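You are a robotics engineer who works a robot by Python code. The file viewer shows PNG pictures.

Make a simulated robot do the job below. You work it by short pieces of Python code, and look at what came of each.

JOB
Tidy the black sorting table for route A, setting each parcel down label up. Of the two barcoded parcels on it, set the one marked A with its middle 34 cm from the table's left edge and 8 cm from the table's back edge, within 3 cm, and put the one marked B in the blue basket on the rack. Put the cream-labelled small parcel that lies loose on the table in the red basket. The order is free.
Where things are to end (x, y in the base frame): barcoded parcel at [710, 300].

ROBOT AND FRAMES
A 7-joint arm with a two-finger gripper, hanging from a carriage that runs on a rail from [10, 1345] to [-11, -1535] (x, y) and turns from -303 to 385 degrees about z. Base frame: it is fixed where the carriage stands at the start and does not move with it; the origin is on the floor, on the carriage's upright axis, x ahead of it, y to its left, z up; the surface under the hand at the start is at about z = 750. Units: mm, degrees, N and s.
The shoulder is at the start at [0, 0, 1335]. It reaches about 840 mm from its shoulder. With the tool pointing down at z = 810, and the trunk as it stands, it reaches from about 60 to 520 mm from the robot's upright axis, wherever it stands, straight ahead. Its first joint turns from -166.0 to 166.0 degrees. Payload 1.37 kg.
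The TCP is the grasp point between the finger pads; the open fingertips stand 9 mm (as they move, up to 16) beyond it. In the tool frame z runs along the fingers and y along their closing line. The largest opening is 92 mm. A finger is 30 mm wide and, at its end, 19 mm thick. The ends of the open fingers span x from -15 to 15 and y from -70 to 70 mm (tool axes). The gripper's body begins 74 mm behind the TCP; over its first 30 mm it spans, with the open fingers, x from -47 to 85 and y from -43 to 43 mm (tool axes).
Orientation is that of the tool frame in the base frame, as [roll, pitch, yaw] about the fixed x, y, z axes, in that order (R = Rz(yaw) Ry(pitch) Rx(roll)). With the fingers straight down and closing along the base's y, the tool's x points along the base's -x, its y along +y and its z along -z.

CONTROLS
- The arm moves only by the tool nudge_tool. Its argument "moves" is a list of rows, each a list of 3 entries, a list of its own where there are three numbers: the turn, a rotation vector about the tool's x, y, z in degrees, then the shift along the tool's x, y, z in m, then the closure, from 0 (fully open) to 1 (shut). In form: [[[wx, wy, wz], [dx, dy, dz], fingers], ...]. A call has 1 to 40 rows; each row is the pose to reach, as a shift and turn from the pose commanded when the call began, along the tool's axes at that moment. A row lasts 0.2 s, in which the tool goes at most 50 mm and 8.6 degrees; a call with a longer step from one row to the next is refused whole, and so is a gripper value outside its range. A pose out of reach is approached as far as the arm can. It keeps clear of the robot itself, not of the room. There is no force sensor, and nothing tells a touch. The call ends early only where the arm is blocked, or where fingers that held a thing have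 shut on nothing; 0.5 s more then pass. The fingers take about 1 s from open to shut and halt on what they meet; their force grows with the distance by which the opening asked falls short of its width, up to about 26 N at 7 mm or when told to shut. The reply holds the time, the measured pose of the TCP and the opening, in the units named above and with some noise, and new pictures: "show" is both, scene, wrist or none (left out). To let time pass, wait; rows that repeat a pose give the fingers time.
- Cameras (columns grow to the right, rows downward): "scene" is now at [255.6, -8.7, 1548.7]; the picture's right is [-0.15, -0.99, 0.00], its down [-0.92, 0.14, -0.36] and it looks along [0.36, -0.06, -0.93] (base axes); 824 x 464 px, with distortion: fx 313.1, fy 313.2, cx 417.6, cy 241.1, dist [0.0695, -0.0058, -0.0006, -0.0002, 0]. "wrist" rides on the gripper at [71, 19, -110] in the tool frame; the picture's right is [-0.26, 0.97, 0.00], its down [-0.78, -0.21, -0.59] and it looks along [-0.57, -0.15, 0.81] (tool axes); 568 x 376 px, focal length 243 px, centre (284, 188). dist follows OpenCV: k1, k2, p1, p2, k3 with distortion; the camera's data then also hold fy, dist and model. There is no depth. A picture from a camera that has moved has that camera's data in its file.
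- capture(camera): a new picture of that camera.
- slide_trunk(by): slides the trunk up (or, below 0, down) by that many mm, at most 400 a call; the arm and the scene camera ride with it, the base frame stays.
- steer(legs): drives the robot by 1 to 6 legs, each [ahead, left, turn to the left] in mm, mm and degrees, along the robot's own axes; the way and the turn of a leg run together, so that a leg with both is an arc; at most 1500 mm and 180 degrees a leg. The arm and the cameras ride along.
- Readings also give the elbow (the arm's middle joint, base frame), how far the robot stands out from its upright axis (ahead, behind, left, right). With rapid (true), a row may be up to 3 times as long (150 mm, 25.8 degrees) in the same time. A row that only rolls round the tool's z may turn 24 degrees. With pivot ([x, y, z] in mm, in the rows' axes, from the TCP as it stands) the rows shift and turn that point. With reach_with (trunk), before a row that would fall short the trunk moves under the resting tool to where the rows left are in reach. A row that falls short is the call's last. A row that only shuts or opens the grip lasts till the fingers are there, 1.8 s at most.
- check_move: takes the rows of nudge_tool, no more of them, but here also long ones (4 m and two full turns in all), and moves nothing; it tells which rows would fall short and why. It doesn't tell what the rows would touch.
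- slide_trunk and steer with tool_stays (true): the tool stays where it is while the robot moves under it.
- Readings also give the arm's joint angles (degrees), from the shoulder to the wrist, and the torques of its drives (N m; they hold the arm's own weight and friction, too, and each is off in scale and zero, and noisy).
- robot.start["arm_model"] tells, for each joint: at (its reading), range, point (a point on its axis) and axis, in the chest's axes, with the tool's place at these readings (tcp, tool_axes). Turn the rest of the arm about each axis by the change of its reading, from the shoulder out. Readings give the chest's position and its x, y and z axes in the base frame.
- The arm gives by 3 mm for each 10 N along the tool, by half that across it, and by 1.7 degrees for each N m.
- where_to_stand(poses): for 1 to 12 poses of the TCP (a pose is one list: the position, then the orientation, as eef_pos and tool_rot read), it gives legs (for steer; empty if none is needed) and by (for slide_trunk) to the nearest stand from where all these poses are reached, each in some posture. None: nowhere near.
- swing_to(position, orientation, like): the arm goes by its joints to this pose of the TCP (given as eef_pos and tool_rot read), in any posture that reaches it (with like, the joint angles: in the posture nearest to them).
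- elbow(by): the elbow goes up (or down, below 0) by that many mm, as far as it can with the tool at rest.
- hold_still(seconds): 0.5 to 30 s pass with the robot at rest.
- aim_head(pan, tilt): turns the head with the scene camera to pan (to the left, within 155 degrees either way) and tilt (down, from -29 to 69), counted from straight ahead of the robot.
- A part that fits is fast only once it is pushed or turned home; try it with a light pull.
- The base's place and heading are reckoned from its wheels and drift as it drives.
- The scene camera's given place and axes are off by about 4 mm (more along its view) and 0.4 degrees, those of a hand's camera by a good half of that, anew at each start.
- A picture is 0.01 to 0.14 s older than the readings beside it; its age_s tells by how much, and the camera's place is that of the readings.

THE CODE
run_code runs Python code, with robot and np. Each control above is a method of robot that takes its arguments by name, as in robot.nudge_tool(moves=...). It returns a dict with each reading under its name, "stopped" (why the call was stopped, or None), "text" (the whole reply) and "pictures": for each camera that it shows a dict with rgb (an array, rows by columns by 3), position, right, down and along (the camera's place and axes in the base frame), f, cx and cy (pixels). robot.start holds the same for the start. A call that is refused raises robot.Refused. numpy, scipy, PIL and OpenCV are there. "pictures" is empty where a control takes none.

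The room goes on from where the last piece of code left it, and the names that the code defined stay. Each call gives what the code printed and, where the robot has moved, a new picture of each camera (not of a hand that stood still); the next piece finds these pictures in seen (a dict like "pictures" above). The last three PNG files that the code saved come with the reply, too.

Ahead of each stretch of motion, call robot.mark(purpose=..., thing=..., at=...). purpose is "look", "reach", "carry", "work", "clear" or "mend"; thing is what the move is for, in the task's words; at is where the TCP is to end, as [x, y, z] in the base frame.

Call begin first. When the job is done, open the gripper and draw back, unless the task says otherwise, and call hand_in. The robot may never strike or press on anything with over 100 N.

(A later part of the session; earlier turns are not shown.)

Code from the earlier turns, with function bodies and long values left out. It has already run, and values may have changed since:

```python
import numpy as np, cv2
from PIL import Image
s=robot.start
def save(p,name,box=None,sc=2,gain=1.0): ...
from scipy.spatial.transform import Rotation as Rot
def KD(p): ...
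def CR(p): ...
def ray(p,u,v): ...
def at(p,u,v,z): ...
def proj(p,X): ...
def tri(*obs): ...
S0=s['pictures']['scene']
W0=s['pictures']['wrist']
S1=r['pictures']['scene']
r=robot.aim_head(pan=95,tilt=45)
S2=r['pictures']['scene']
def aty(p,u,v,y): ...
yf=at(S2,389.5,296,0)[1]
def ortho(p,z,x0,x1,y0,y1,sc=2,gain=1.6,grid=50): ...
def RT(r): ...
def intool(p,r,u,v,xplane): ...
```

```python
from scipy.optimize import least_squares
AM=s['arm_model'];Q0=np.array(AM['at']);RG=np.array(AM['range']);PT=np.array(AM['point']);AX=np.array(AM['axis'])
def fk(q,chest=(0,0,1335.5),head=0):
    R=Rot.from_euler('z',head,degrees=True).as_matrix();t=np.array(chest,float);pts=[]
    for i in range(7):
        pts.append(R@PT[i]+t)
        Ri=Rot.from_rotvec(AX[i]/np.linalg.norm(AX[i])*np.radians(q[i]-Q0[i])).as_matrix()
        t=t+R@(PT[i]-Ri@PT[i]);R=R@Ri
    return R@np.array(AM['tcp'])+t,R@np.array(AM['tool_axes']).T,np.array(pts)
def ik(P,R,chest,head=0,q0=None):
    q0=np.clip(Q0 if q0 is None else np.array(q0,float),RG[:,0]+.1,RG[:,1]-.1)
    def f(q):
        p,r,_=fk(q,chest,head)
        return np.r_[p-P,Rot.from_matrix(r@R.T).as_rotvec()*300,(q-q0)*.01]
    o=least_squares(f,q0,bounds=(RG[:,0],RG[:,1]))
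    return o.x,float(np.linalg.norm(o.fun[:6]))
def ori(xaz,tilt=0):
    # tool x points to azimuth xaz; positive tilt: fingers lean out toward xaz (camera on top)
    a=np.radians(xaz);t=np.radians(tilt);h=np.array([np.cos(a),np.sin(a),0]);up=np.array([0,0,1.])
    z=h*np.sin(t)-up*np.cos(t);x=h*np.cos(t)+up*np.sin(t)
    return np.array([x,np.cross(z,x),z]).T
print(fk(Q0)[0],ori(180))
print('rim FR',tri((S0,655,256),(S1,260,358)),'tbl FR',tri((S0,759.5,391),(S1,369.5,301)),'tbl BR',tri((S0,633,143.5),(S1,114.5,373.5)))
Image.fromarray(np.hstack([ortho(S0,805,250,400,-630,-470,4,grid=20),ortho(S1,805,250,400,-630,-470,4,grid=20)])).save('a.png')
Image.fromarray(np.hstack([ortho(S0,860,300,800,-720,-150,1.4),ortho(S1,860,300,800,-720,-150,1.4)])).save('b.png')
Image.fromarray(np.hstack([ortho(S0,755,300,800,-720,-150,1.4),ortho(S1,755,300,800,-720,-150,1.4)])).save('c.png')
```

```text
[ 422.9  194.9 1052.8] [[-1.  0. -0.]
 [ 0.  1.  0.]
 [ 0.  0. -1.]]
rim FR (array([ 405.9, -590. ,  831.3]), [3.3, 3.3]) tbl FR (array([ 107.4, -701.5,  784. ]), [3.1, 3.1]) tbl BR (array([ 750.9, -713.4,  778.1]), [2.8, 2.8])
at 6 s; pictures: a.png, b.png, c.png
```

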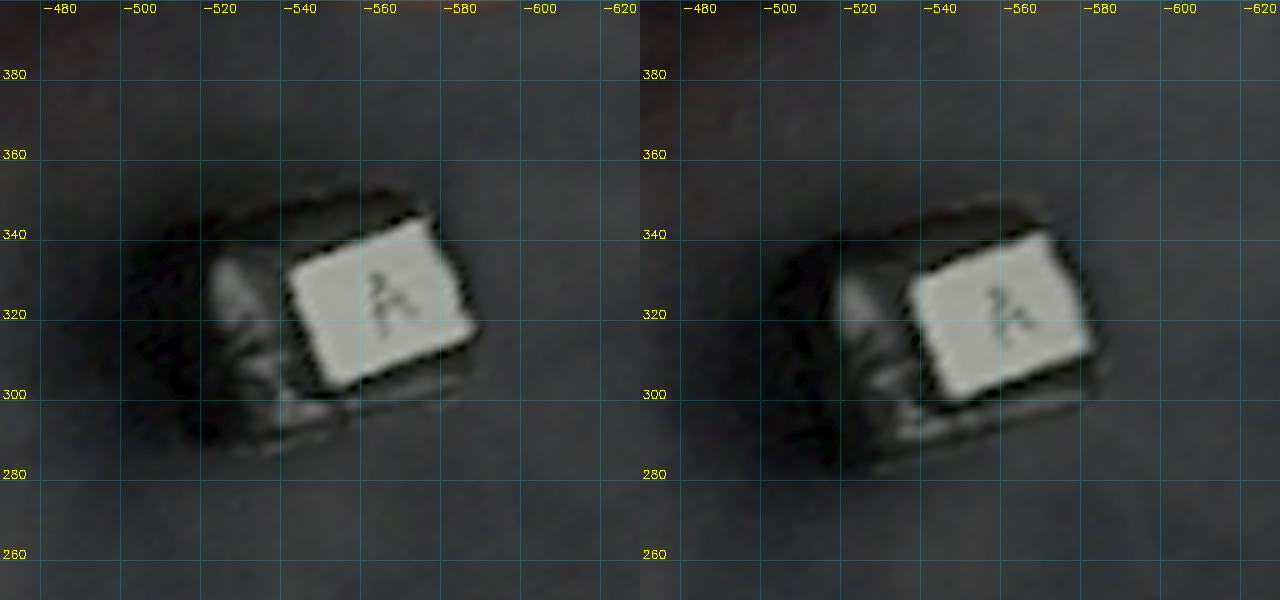

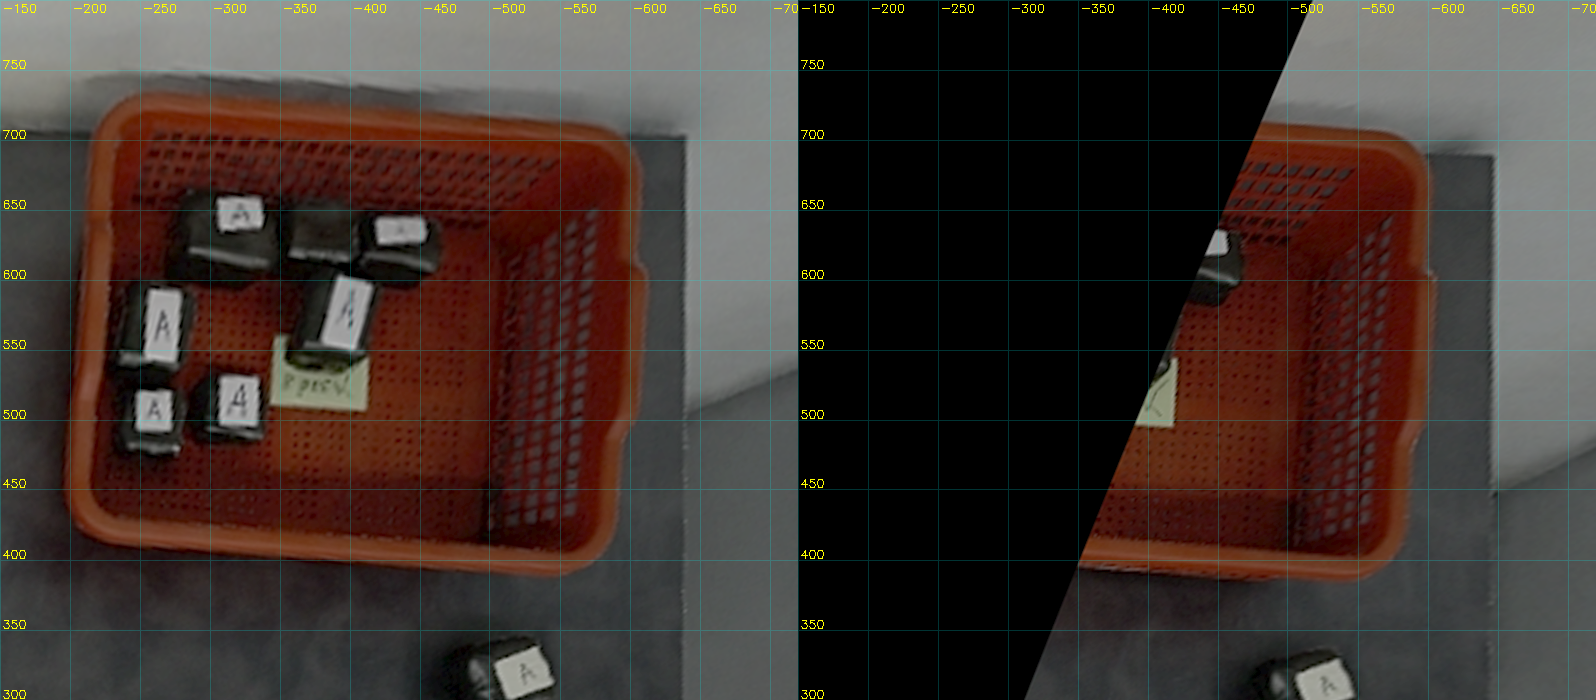

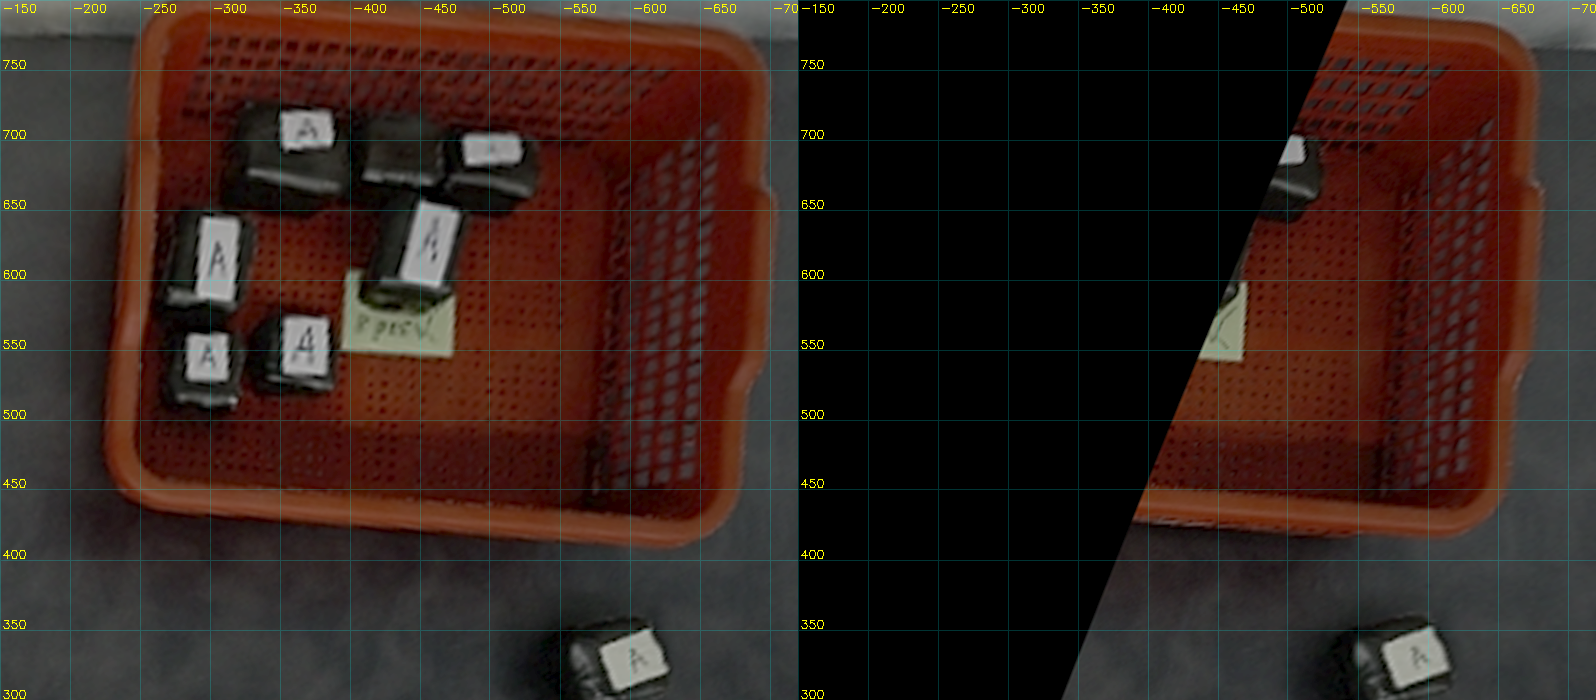

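```python
for P,R in (([322,-565,768],ori(-75)),([322,-565,900],ori(-75)),([500,-450,900],ori(-93)),([500,-450,776],ori(-93))):
    print(ik(np.array(P),R,(-3,-400,1335.5),q0=[10,10,60,30,0,-90,-100]))
robot.mark(purpose="reach",thing="cream-labelled small parcel",at=[322,-565,770])
r=robot.aim_head(pan=0,tilt=69)
S3=r['pictures']['scene']
r=robot.steer(legs=[[0,-400,0]])
print(r['text'])
S4=r['pictures']['scene'];save(S4,'a.png',gain=1.5);save(S3,'b.png',gain=1.5)
```

```text
(array([  17.4,  -16.5,   56.8,   36.9,    0. ,  -77.2, -122.4]), 0.0013801161220494392)
(array([  17.4,  -26.5,   72. ,   53.5,    0. ,  -99. , -122.4]), 0.002172107721373762)
(array([ -1.2,  20.1,  47.5,  21.5,   0. , -89.2, -85.8]), 0.001333496461480362)
(array([ -1.2,  44. ,   5.5,  16.7,   0. , -66.2, -85.8]), 0.017493436315333497)
t: 10.3
eef_pos: [420.1, -206.5, 1051.7]
tool_rot: [180.0, 0.0, 179.8]
opening: 91.5
joint angles: [-32.2, 8.6, 69.5, 37.0, 0.0, -115.2, 32.2]
joint torques: [0.72, 13.86, 14.0, 6.54, -0.98, -0.04, 0.03]
elbow: [150.8, -302.5, 1182.5]
trunk travel left (down, up): [-373.0, 287.0]
robot x, y, heading: [-1.3, -401.8, -0.2]
stands out: [470.0, 94.0, 296.0, 110.0]
chest position: [-3.1, -399.2, 1334.5]
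chest axes: [[1.0, -0.0032, 0.0], [0.0032, 1.0, -0.0001], [0.0, 0.0001, 1.0]]
head pan, tilt: [0.0, 68.7]
at 10 s; pictures: scene, wrist, a.png, b.png
```

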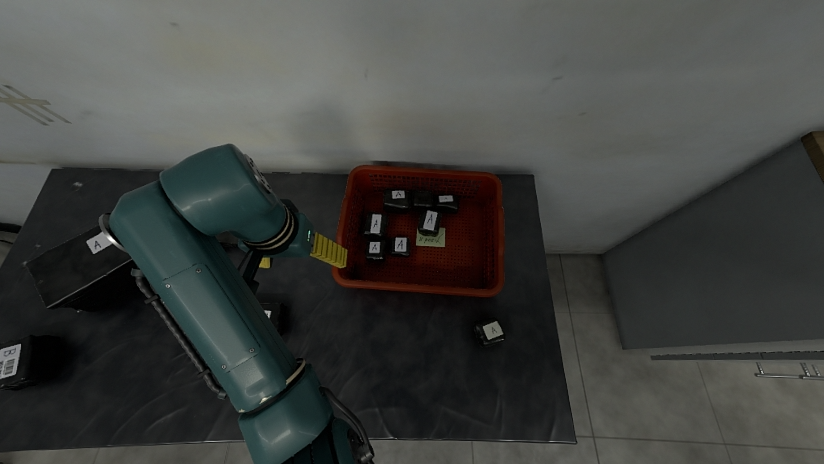

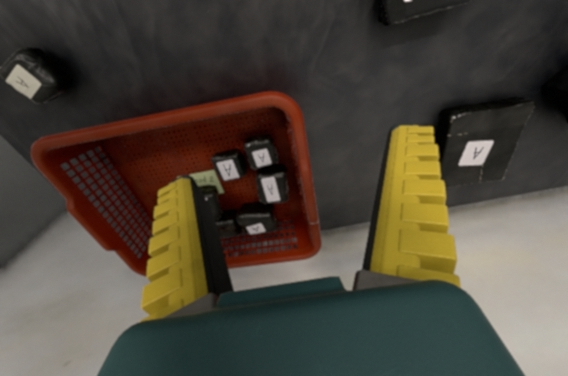

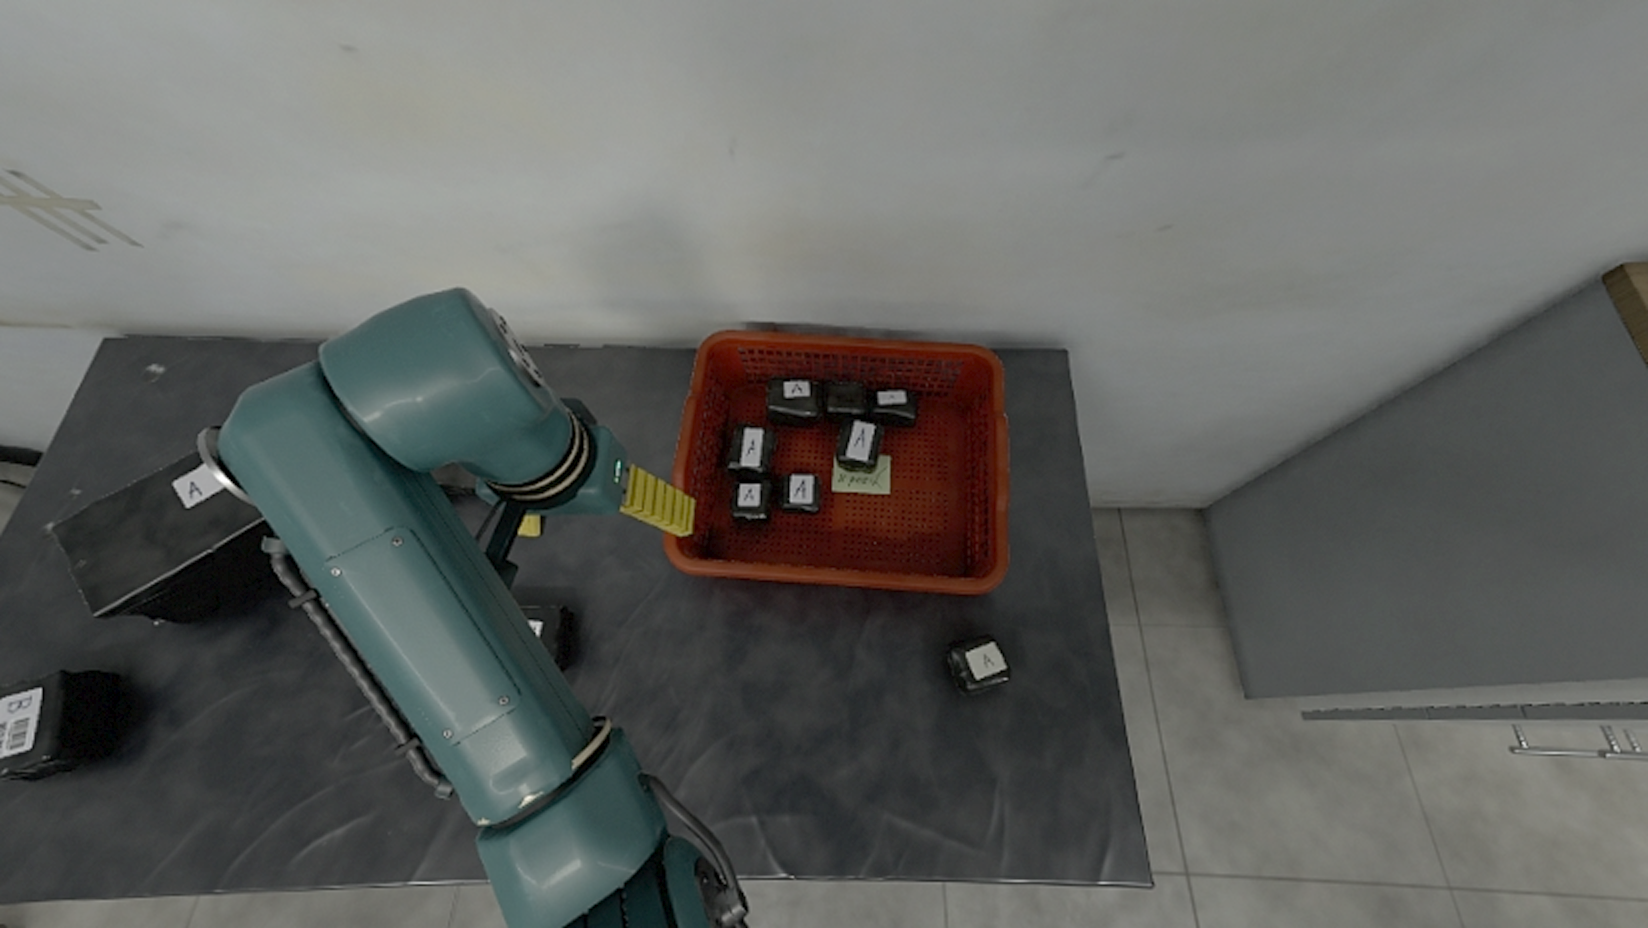

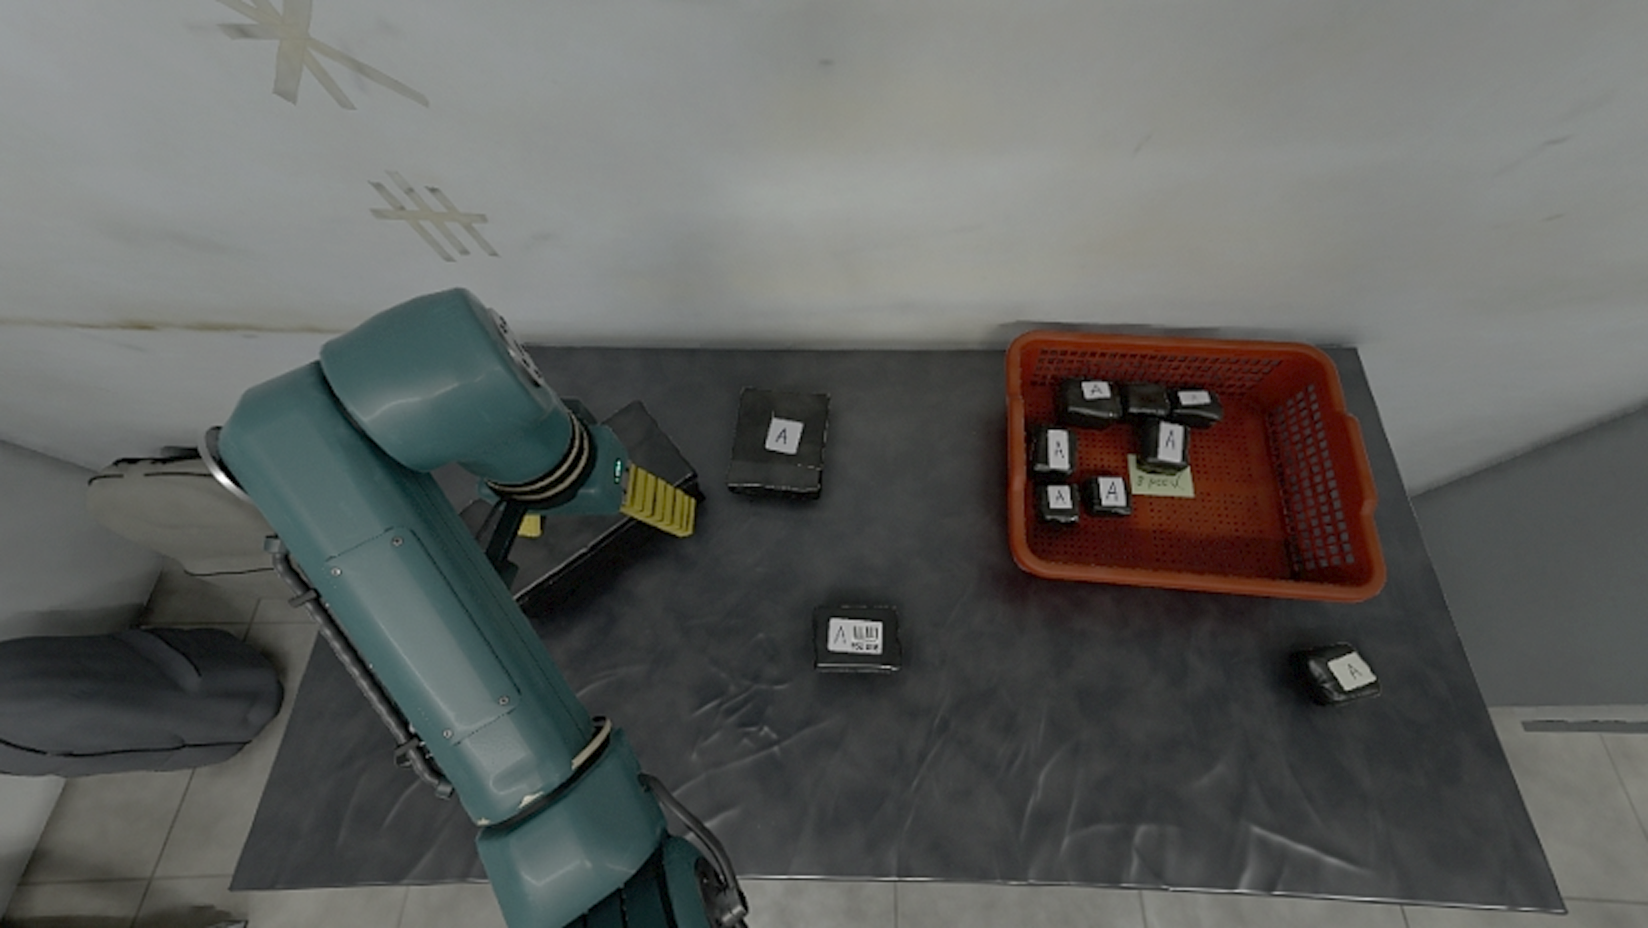

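```python
W4=seen['wrist'];last=r
h=lambda p,u,v,sc=2,o=(0,0):(p,(u+.5)/sc-.5+o[0],(v+.5)/sc-.5+o[1])
print('cream',tri(h(S3,1352,670),h(S4,986,661)),tri(h(S3,1352,670),h(S4,986,661),(W4,23,81)))
print('tblFR',tri(h(S3,1566,912),h(S4,1153,886)),'BR',tri(h(S3,1356,348),h(S4,1067,350)))
print('note',tri(h(S3,1194,497),h(S4,890,494)))
print('rim FR',tri(h(S3,1377,594),h(S4,999,586)),'FL',tri(h(S3,1018,568),h(S4,674,566)))
print('B',tri((S2,473.5,357.5),h(S4,19,703)))
print('big',tri((W0,515,73.5),h(S4,51,528)),tri((W0,403,119),h(S4,171,483)))
Image.fromarray(np.hstack([ortho(p,795,260,390,-630,-500,4,grid=20) for p in (S3,S4,W4)])).save('a.png')
Image.fromarray(np.hstack([ortho(S4,z,370,800,-660,-160,1.6) for z in (756,850)])).save('b.png')
```

```text
cream (array([ 326.4, -574.5,  794.2]), [0.5, 0.5]) (array([ 327.4, -577.1,  786.4]), [2.7, 1.1, 2.0])
tblFR (array([ 103.6, -737.9,  747.6]), [0.4, 0.4]) BR (array([ 775.7, -744.1,  746.6]), [0.2, 0.2])
note (array([ 547. , -475. ,  751.6]), [0.2, 0.2])
rim FR (array([ 401.8, -584.9,  845.4]), [0.2, 0.2]) FL (array([ 430.4, -212.2,  828. ]), [0.3, 0.3])
B (array([301.4, 454.8, 797. ]), [1.3, 1.3])
big (array([487.8, 479.4, 823.9]), [4.9, 4.9]) (array([514.5, 336.7, 853. ]), [10.3, 10.3])
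at 10 s; pictures: a.png, b.png
```

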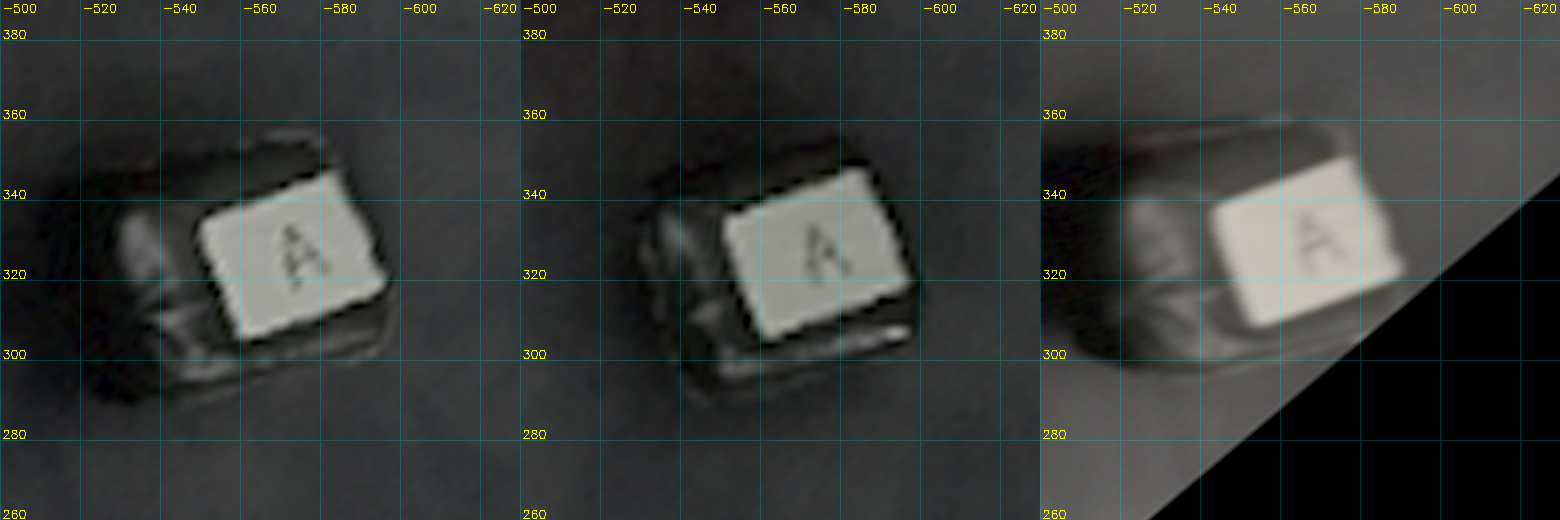

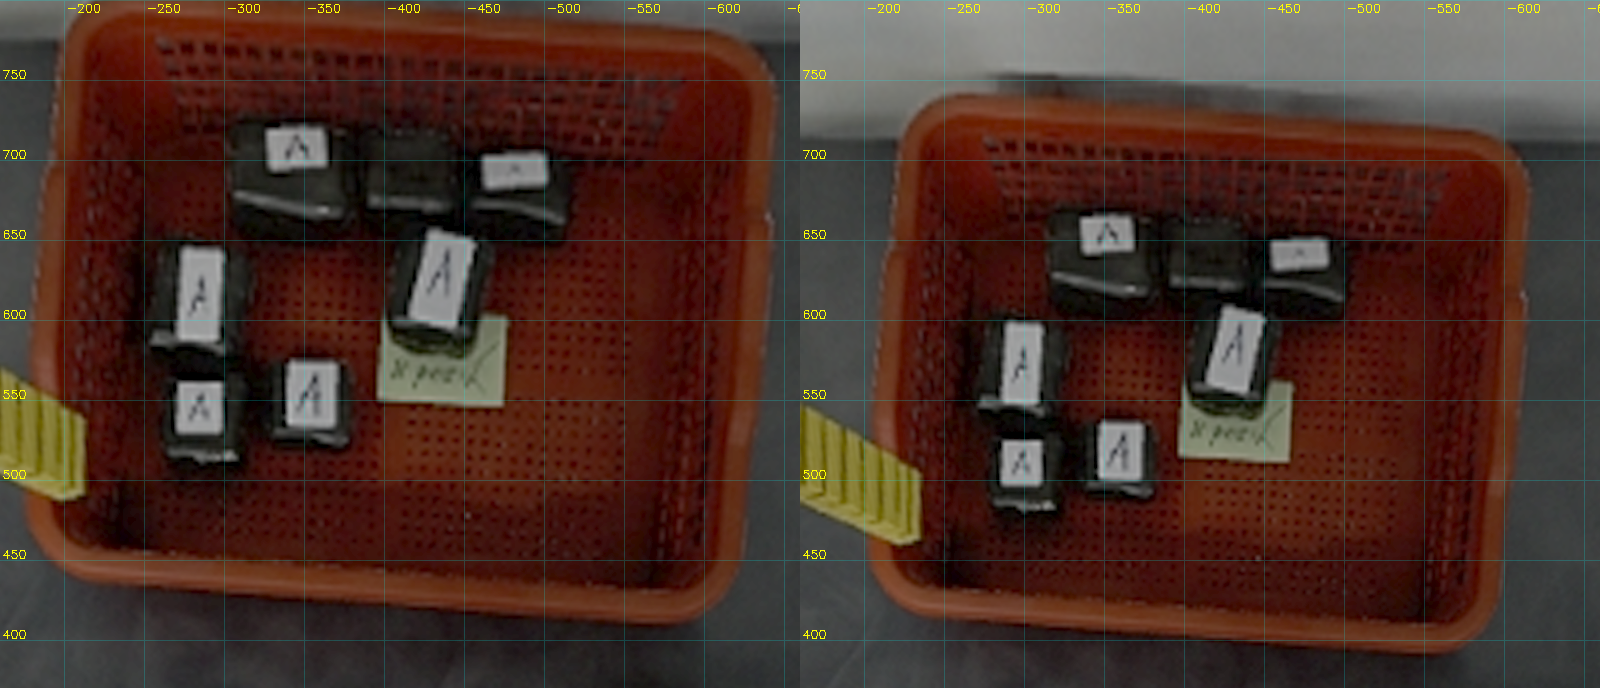

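```python
from scipy.interpolate import PchipInterpolator
def clo(w): return float(np.clip(1-w/92,0,1))
GRIP=0.0
def plan(wps,v=42,w=7.8,start=None,ease=(2,3),g0=None):
    """wps: list of (pos,R,closure); smooth path from the present pose. Returns rows and absolute poses."""
    P0,R0=start or (np.array(last['eef_pos']),RT(last))
    Ps=[P0]+[np.array(a[0],float) for a in wps];Rs=[R0]+[a[1] for a in wps];Gs=[GRIP if g0 is None else g0]+[a[2] for a in wps]
    rv=np.array([Rot.from_matrix(R0.T@R).as_rotvec(degrees=True) for R in Rs])
    d=[max(np.linalg.norm(Ps[i+1]-Ps[i])/v,np.linalg.norm(rv[i+1]-rv[i])/w,1e-3) for i in range(len(wps))]
    k=np.r_[0,np.cumsum(d)]
    f=PchipInterpolator(k,np.c_[np.array(Ps),rv,Gs]);u=np.linspace(0,k[-1],1500);F=f(u)
    ds=np.maximum(np.linalg.norm(np.diff(F[:,:3],axis=0),axis=1)/v,np.linalg.norm(np.diff(F[:,3:6],axis=0),axis=1)/w)+1e-9
    S=np.r_[0,np.cumsum(ds)]
    n=1
    while True:
        i=np.arange(n);sp=np.minimum(1,np.minimum((i+1)/(ease[0]+1),(n-i)/(ease[1]+1)))
        if sp.sum()>=S[-1]: break
        n+=1
    F=f(np.interp(np.cumsum(sp)/sp.sum()*S[-1],S,u))
    rows=[[list(map(float,a[3:6])),list(map(float,R0.T@(a[:3]-P0)/1000)),float(np.clip(a[6],0,1))] for a in F]
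    poses=[(a[:3],R0@Rot.from_rotvec(a[3:6],degrees=True).as_matrix()) for a in F]
    return rows,poses
def brief(r): print({k:r[k] for k in ('stopped','t','eef_pos','tool_rot','opening','joint angles','joint torques','elbow','chest position')})
def run(rows,**kw):
    global last,GRIP
    last=robot.nudge_tool(moves=rows,**kw);GRIP=rows[-1][2];brief(last);return last
rows,poses=plan([([345,-480,950],ori(-105),clo(84)),([306,-567,865],ori(-77),clo(80))])
c=robot.check_move(moves=rows);print(len(rows),c)
```

```text
16 {'stopped': None, 'text': 'every row is in reach', 'every row is in reach': '', 'pictures': {}}
at 10 s; pictures: scene, wrist
```

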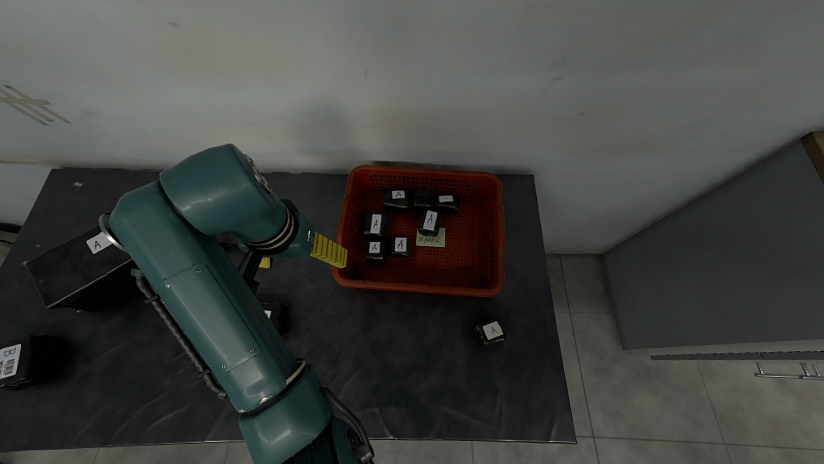

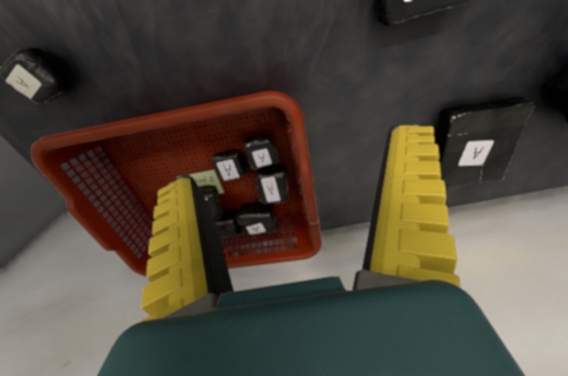

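```python
robot.mark(purpose="reach",thing="cream-labelled small parcel",at=[324,-563,772])
r=run(rows,show='both');S5=r['pictures']['scene'];W5=r['pictures']['wrist']
Image.fromarray(np.hstack([ortho(p,792,260,420,-630,-500,4,grid=20) for p in (S4,W5)])).save('a.png')
save(S5,'b.png',(0,150,330,410),5,1.8)
```

```text
{'stopped': None, 't': 14.3, 'eef_pos': [306.0, -568.3, 864.6], 'tool_rot': [179.9, 0.1, -77.1], 'opening': 80.7, 'joint angles': [18.3, -30.1, 73.5, 49.1, 0.1, -92.6, -121.4], 'joint torques': [0.45, 7.23, 13.07, 7.13, -1.13, 0.09, 0.07], 'elbow': [48.2, -417.9, 1111.8], 'chest position': [-3.2, -399.7, 1334.5]}
at 14 s; pictures: scene, wrist, a.png, b.png
```

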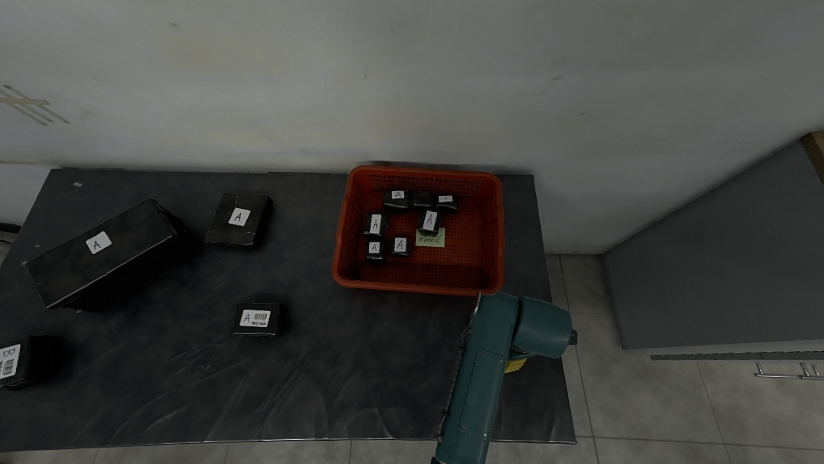

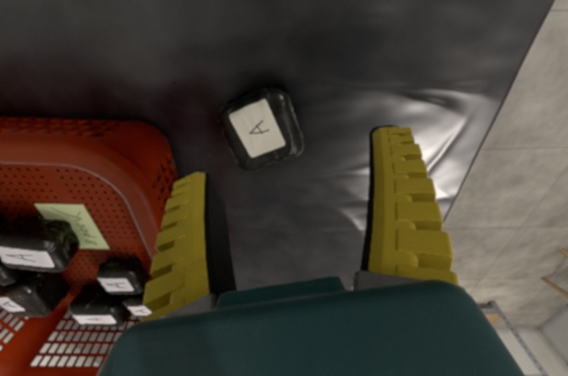

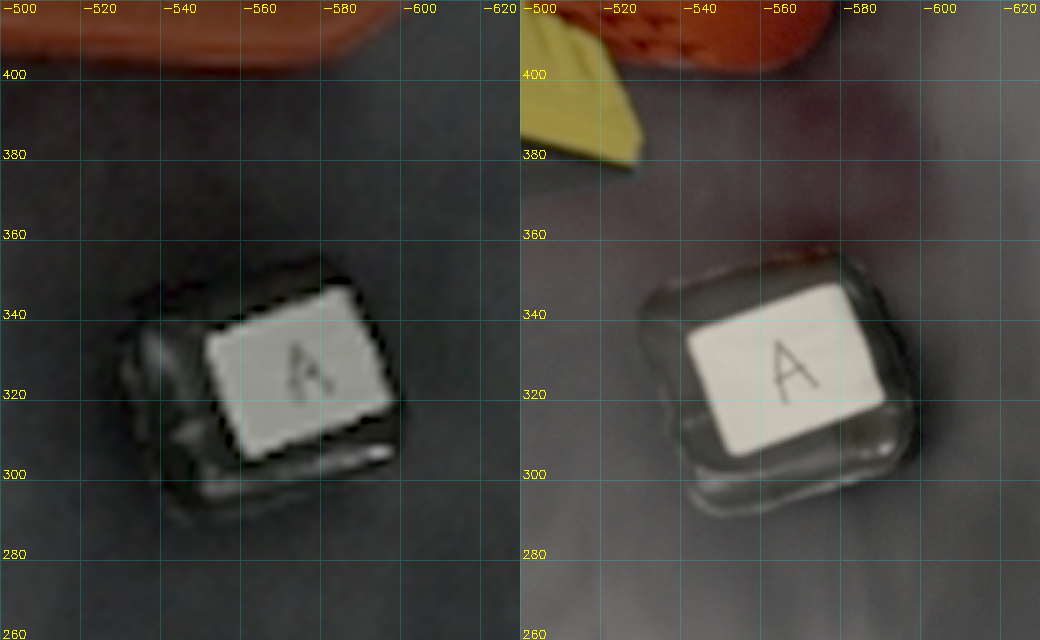

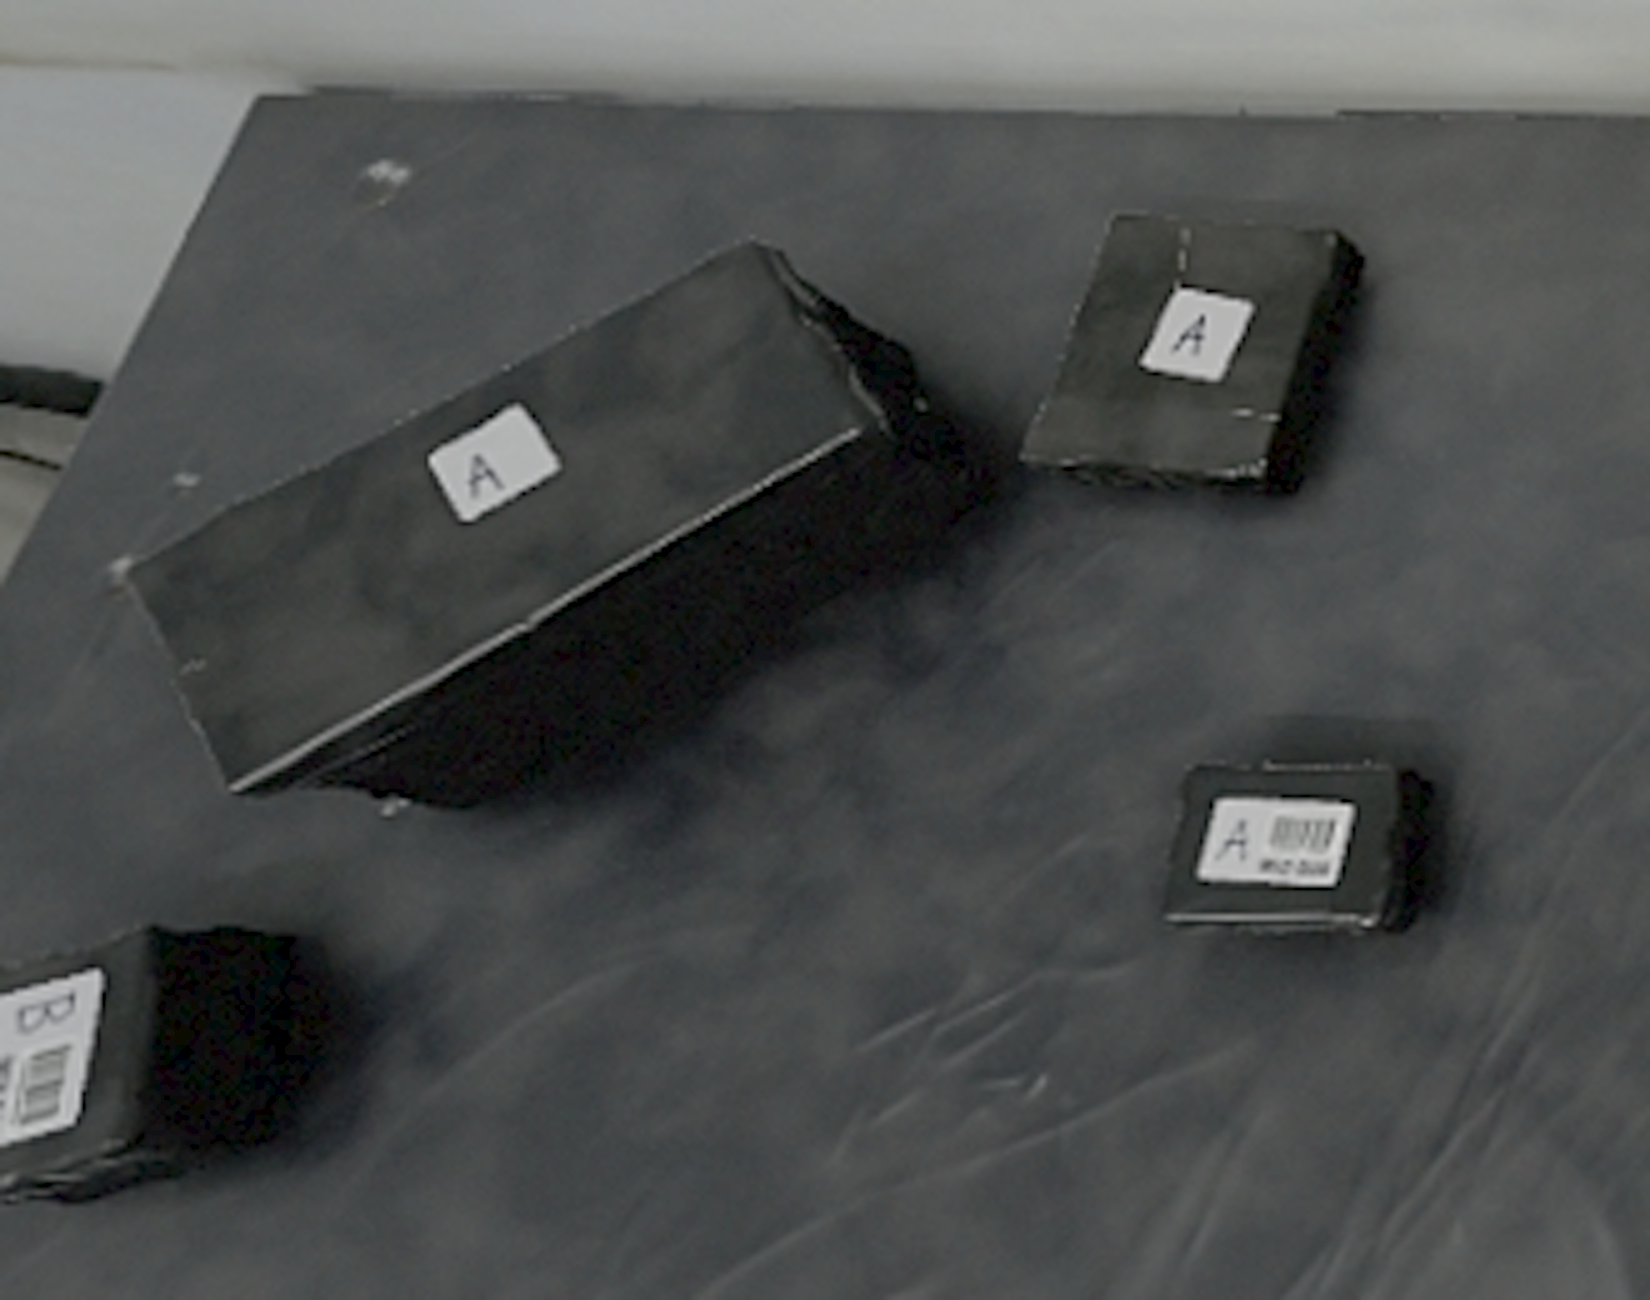

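```python
rows,poses=plan([([322,-563,815],ori(-76),clo(80)),([325,-562,773],ori(-76),clo(80))],v=28)
rows.append([rows[-1][0],rows[-1][1],1.0])
r=run(rows,show='both')
save(r['pictures']['wrist'],'a.png',(100,60,480,340),3,1.3)
```

```text
{'stopped': 'stopped in row 7: the arm was blocked; the commanded pose is now the measured one', 't': 16.2, 'eef_pos': [331.2, -566.9, 796.2], 'tool_rot': [175.0, 0.1, -75.8], 'opening': 77.4, 'joint angles': [15.5, -12.7, 58.5, 35.0, -2.4, -85.2, -119.5], 'joint torques': [0.51, 10.49, 13.21, 6.68, -1.06, -0.08, -0.03], 'elbow': [93.5, -429.7, 1099.7], 'chest position': [-2.9, -401.3, 1332.3]}
at 16 s; pictures: scene, wrist, a.png
```

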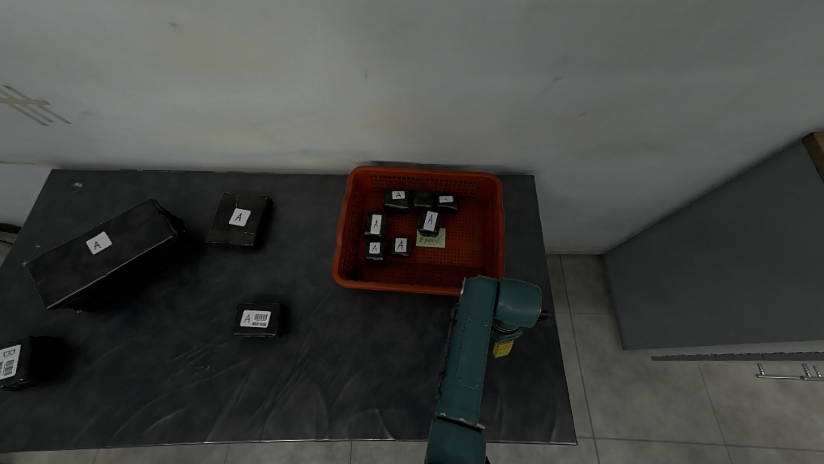

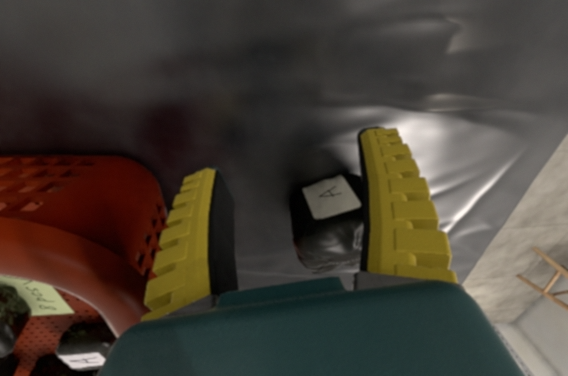

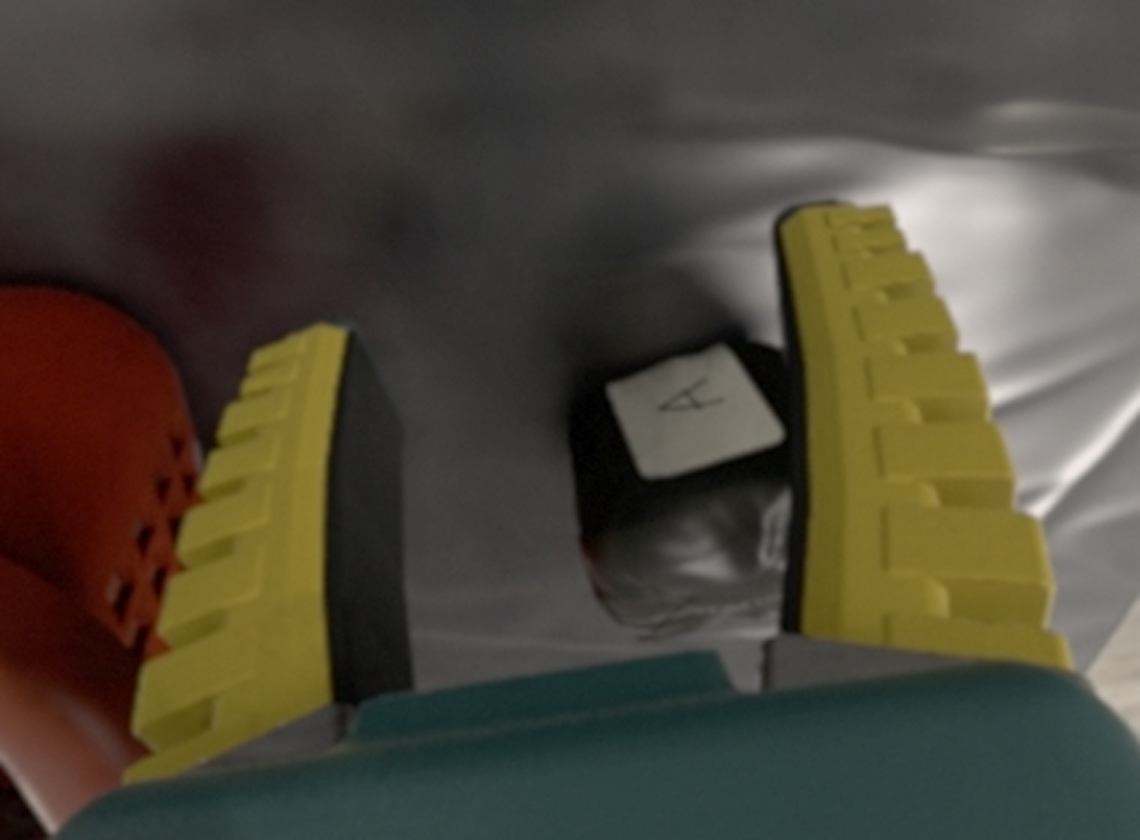

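```python
print(len(rows));
for p,R in poses: print(p)
print(r['text'])
W6=r['pictures']['wrist']
c=robot.capture(camera='wrist');W6b=c['pictures']['wrist'];print(c['text'])
print({k:v for k,v in W6b.items() if k!='rgb'})
print('old label proj',proj(W6b,[[336,-542,792],[349,-579,792],[320,-591,792],[306,-554,792]]))
obj=np.array([[336,-542,792],[349,-579,792],[320,-591,792],[306,-554,792.]])
px=np.array([[643,480],[606,383],[722,343],[786,436]])/3+[100,60]-.33
def fitpose(p,obj,px,c0):
    def f(x): return (proj(p,Rot.from_rotvec(x[:3]).apply(obj-c0)+c0+x[3:])-px).ravel()
    o=least_squares(f,np.zeros(6));return np.degrees(o.x[:3]),o.x[3:],np.abs(o.fun).max()
print(fitpose(W6,obj,px,obj.mean(0)))
save(W6b,'a.png',(240,120,420,300),6,1.8)
save(seen['scene'],'b.png',(430,250,590,400),6,1.8)
```

```text
7
[ 309.7 -567.1  856.5]
[ 316.2 -564.9  839.8]
[ 322.2 -562.9  813.5]
[ 324.2 -562.3  793.3]
[ 324.9 -562.   779.8]
[ 325. -562.  773.]
t: 16.2
eef_pos: [331.2, -566.9, 796.2]
tool_rot: [175.0, 0.1, -75.8]
opening: 77.4
joint angles: [15.5, -12.7, 58.5, 35.0, -2.4, -85.2, -119.5]
joint torques: [0.51, 10.49, 13.21, 6.68, -1.06, -0.08, -0.03]
elbow: [93.5, -429.7, 1099.7]
joints allow a turn about the tool's z of: [290.0, -50.0]
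trunk travel left (down, up): [-374.0, 286.0]
robot x, y, heading: [-1.3, -402.2, -0.2]
stands out: [408.0, 113.0, 110.0, 263.0]
chest position: [-2.9, -401.3, 1332.3]
chest axes: [[1.0, -0.0029, -0.0003], [0.0029, 1.0, -0.0004], [0.0003, 0.0004, 1.0]]
head pan, tilt: [0.0, 68.7]
stopped in row 7: the arm was blocked; the commanded pose is now the measured one
taken
{'position': array([ 340.1, -638.3,  908.4]), 'right': array([-1. ,  0. ,  0.1]), 'down': array([0.1, 0.8, 0.6]), 'along': array([-0.1,  0.6, -0.8]), 'f': 243.2, 'cx': 284.0, 'cy': 188.0, 'age_s': 0.104}
old label proj [[277.3 207.9]
 [250.5 155.5]
 [305.6 131.2]
 [326.7 189. ]]
(array([-12.1,   5.8,   5.6]), array([-30.4,  35.3, -20.3]), np.float64(4.059309635022544))
at 16 s; pictures: a.png, b.png
```

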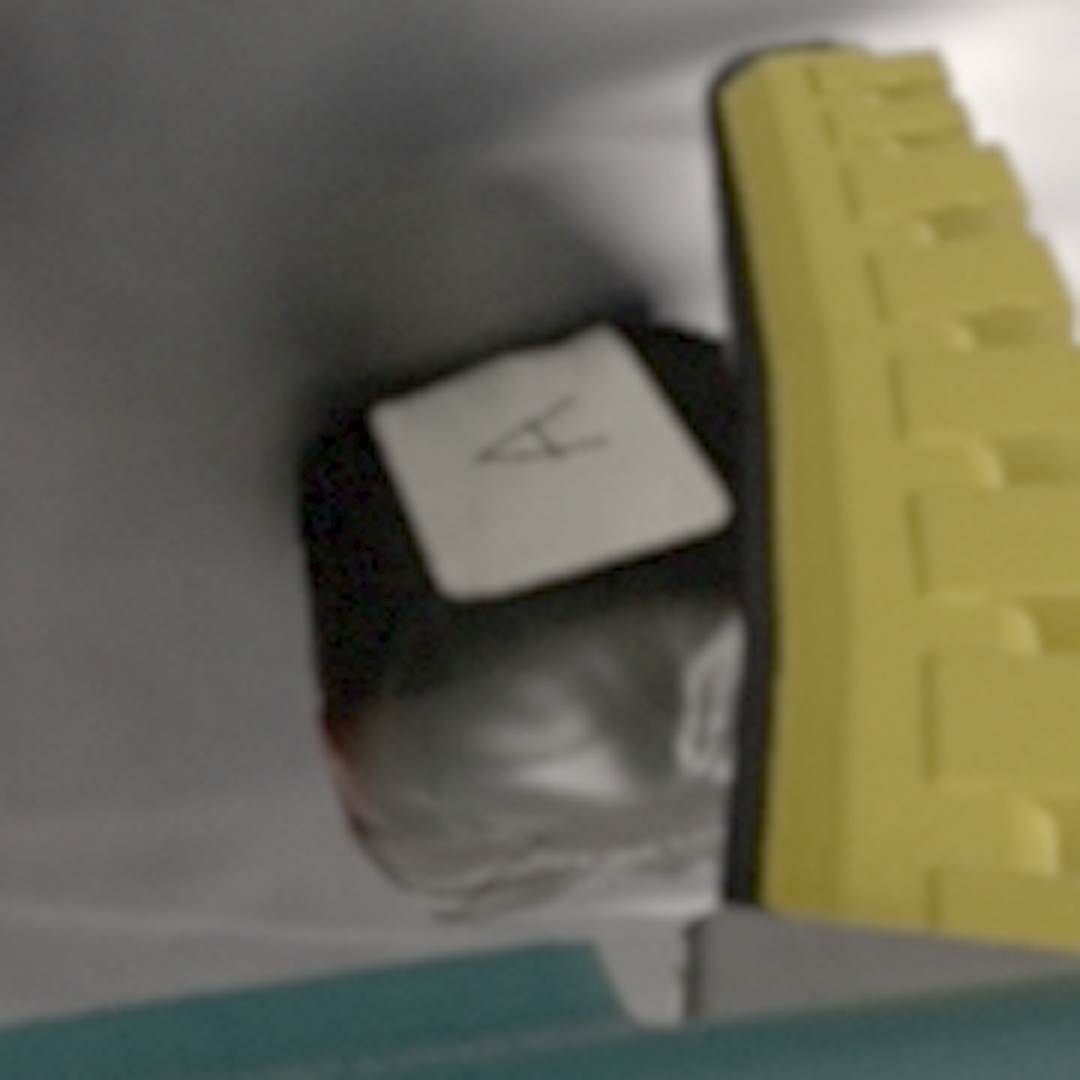

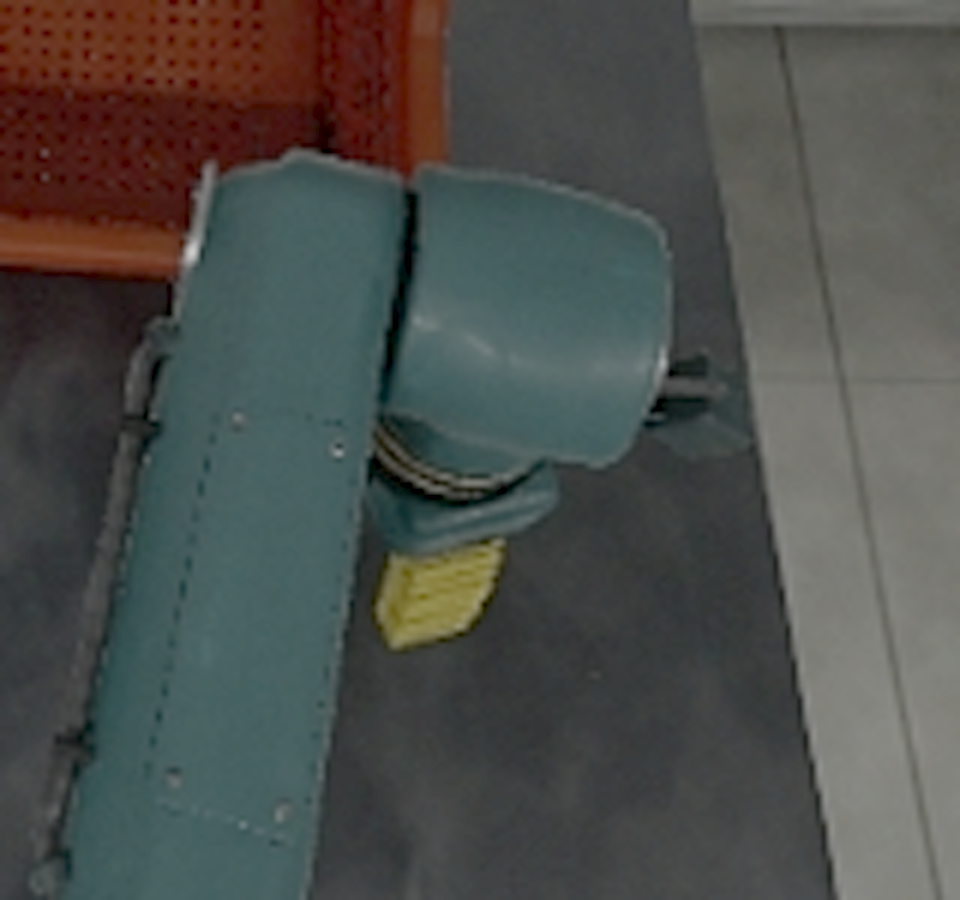

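```python
px=(np.array([[443,607],[369,407],[609,322],[740,518]])+.5)/6+[240,120]-.5
c0=obj.mean(0)
sols=[]
for rx in(-60,-30,0,30,60,90):
  for ry in (-40,0,40):
    def f(x): return (proj(W6b,Rot.from_rotvec(x[:3]).apply(obj-c0)+c0+x[3:])-px).ravel()
    o=least_squares(f,np.r_[np.radians([rx,ry,0]),0,0,0])
    t=tuple(np.round(np.r_[np.degrees(o.x[:3]),o.x[3:]+c0,np.abs(o.fun).max()],0))
    if t not in sols: sols.append(t);print(np.array(t))
Image.fromarray(np.hstack([ortho(p,750,200,620,-700,-380,1.6,grid=50) for p in (S4,W5,W6b)])).save('a.png')
save(W5,'b.png',(190,50,350,200),6,1.8)
R=RT(last);print([np.array(last['eef_pos'])+R@np.array(v) for v in ([0,39,12],[0,58,8],[0,-39,12],[0,-58,8])])
```

```text
[ -12.    6.    5.  299. -534.  776.    4.]
[  87.   24.   -2.  300. -538.  777.    1.]
[array([ 292.5, -576.7,  787.6]), array([ 274.5, -581.2,  793.3]), array([ 367.8, -557.6,  780.8]), array([ 386.5, -552.9,  783.2])]
at 16 s; pictures: a.png, b.png
```

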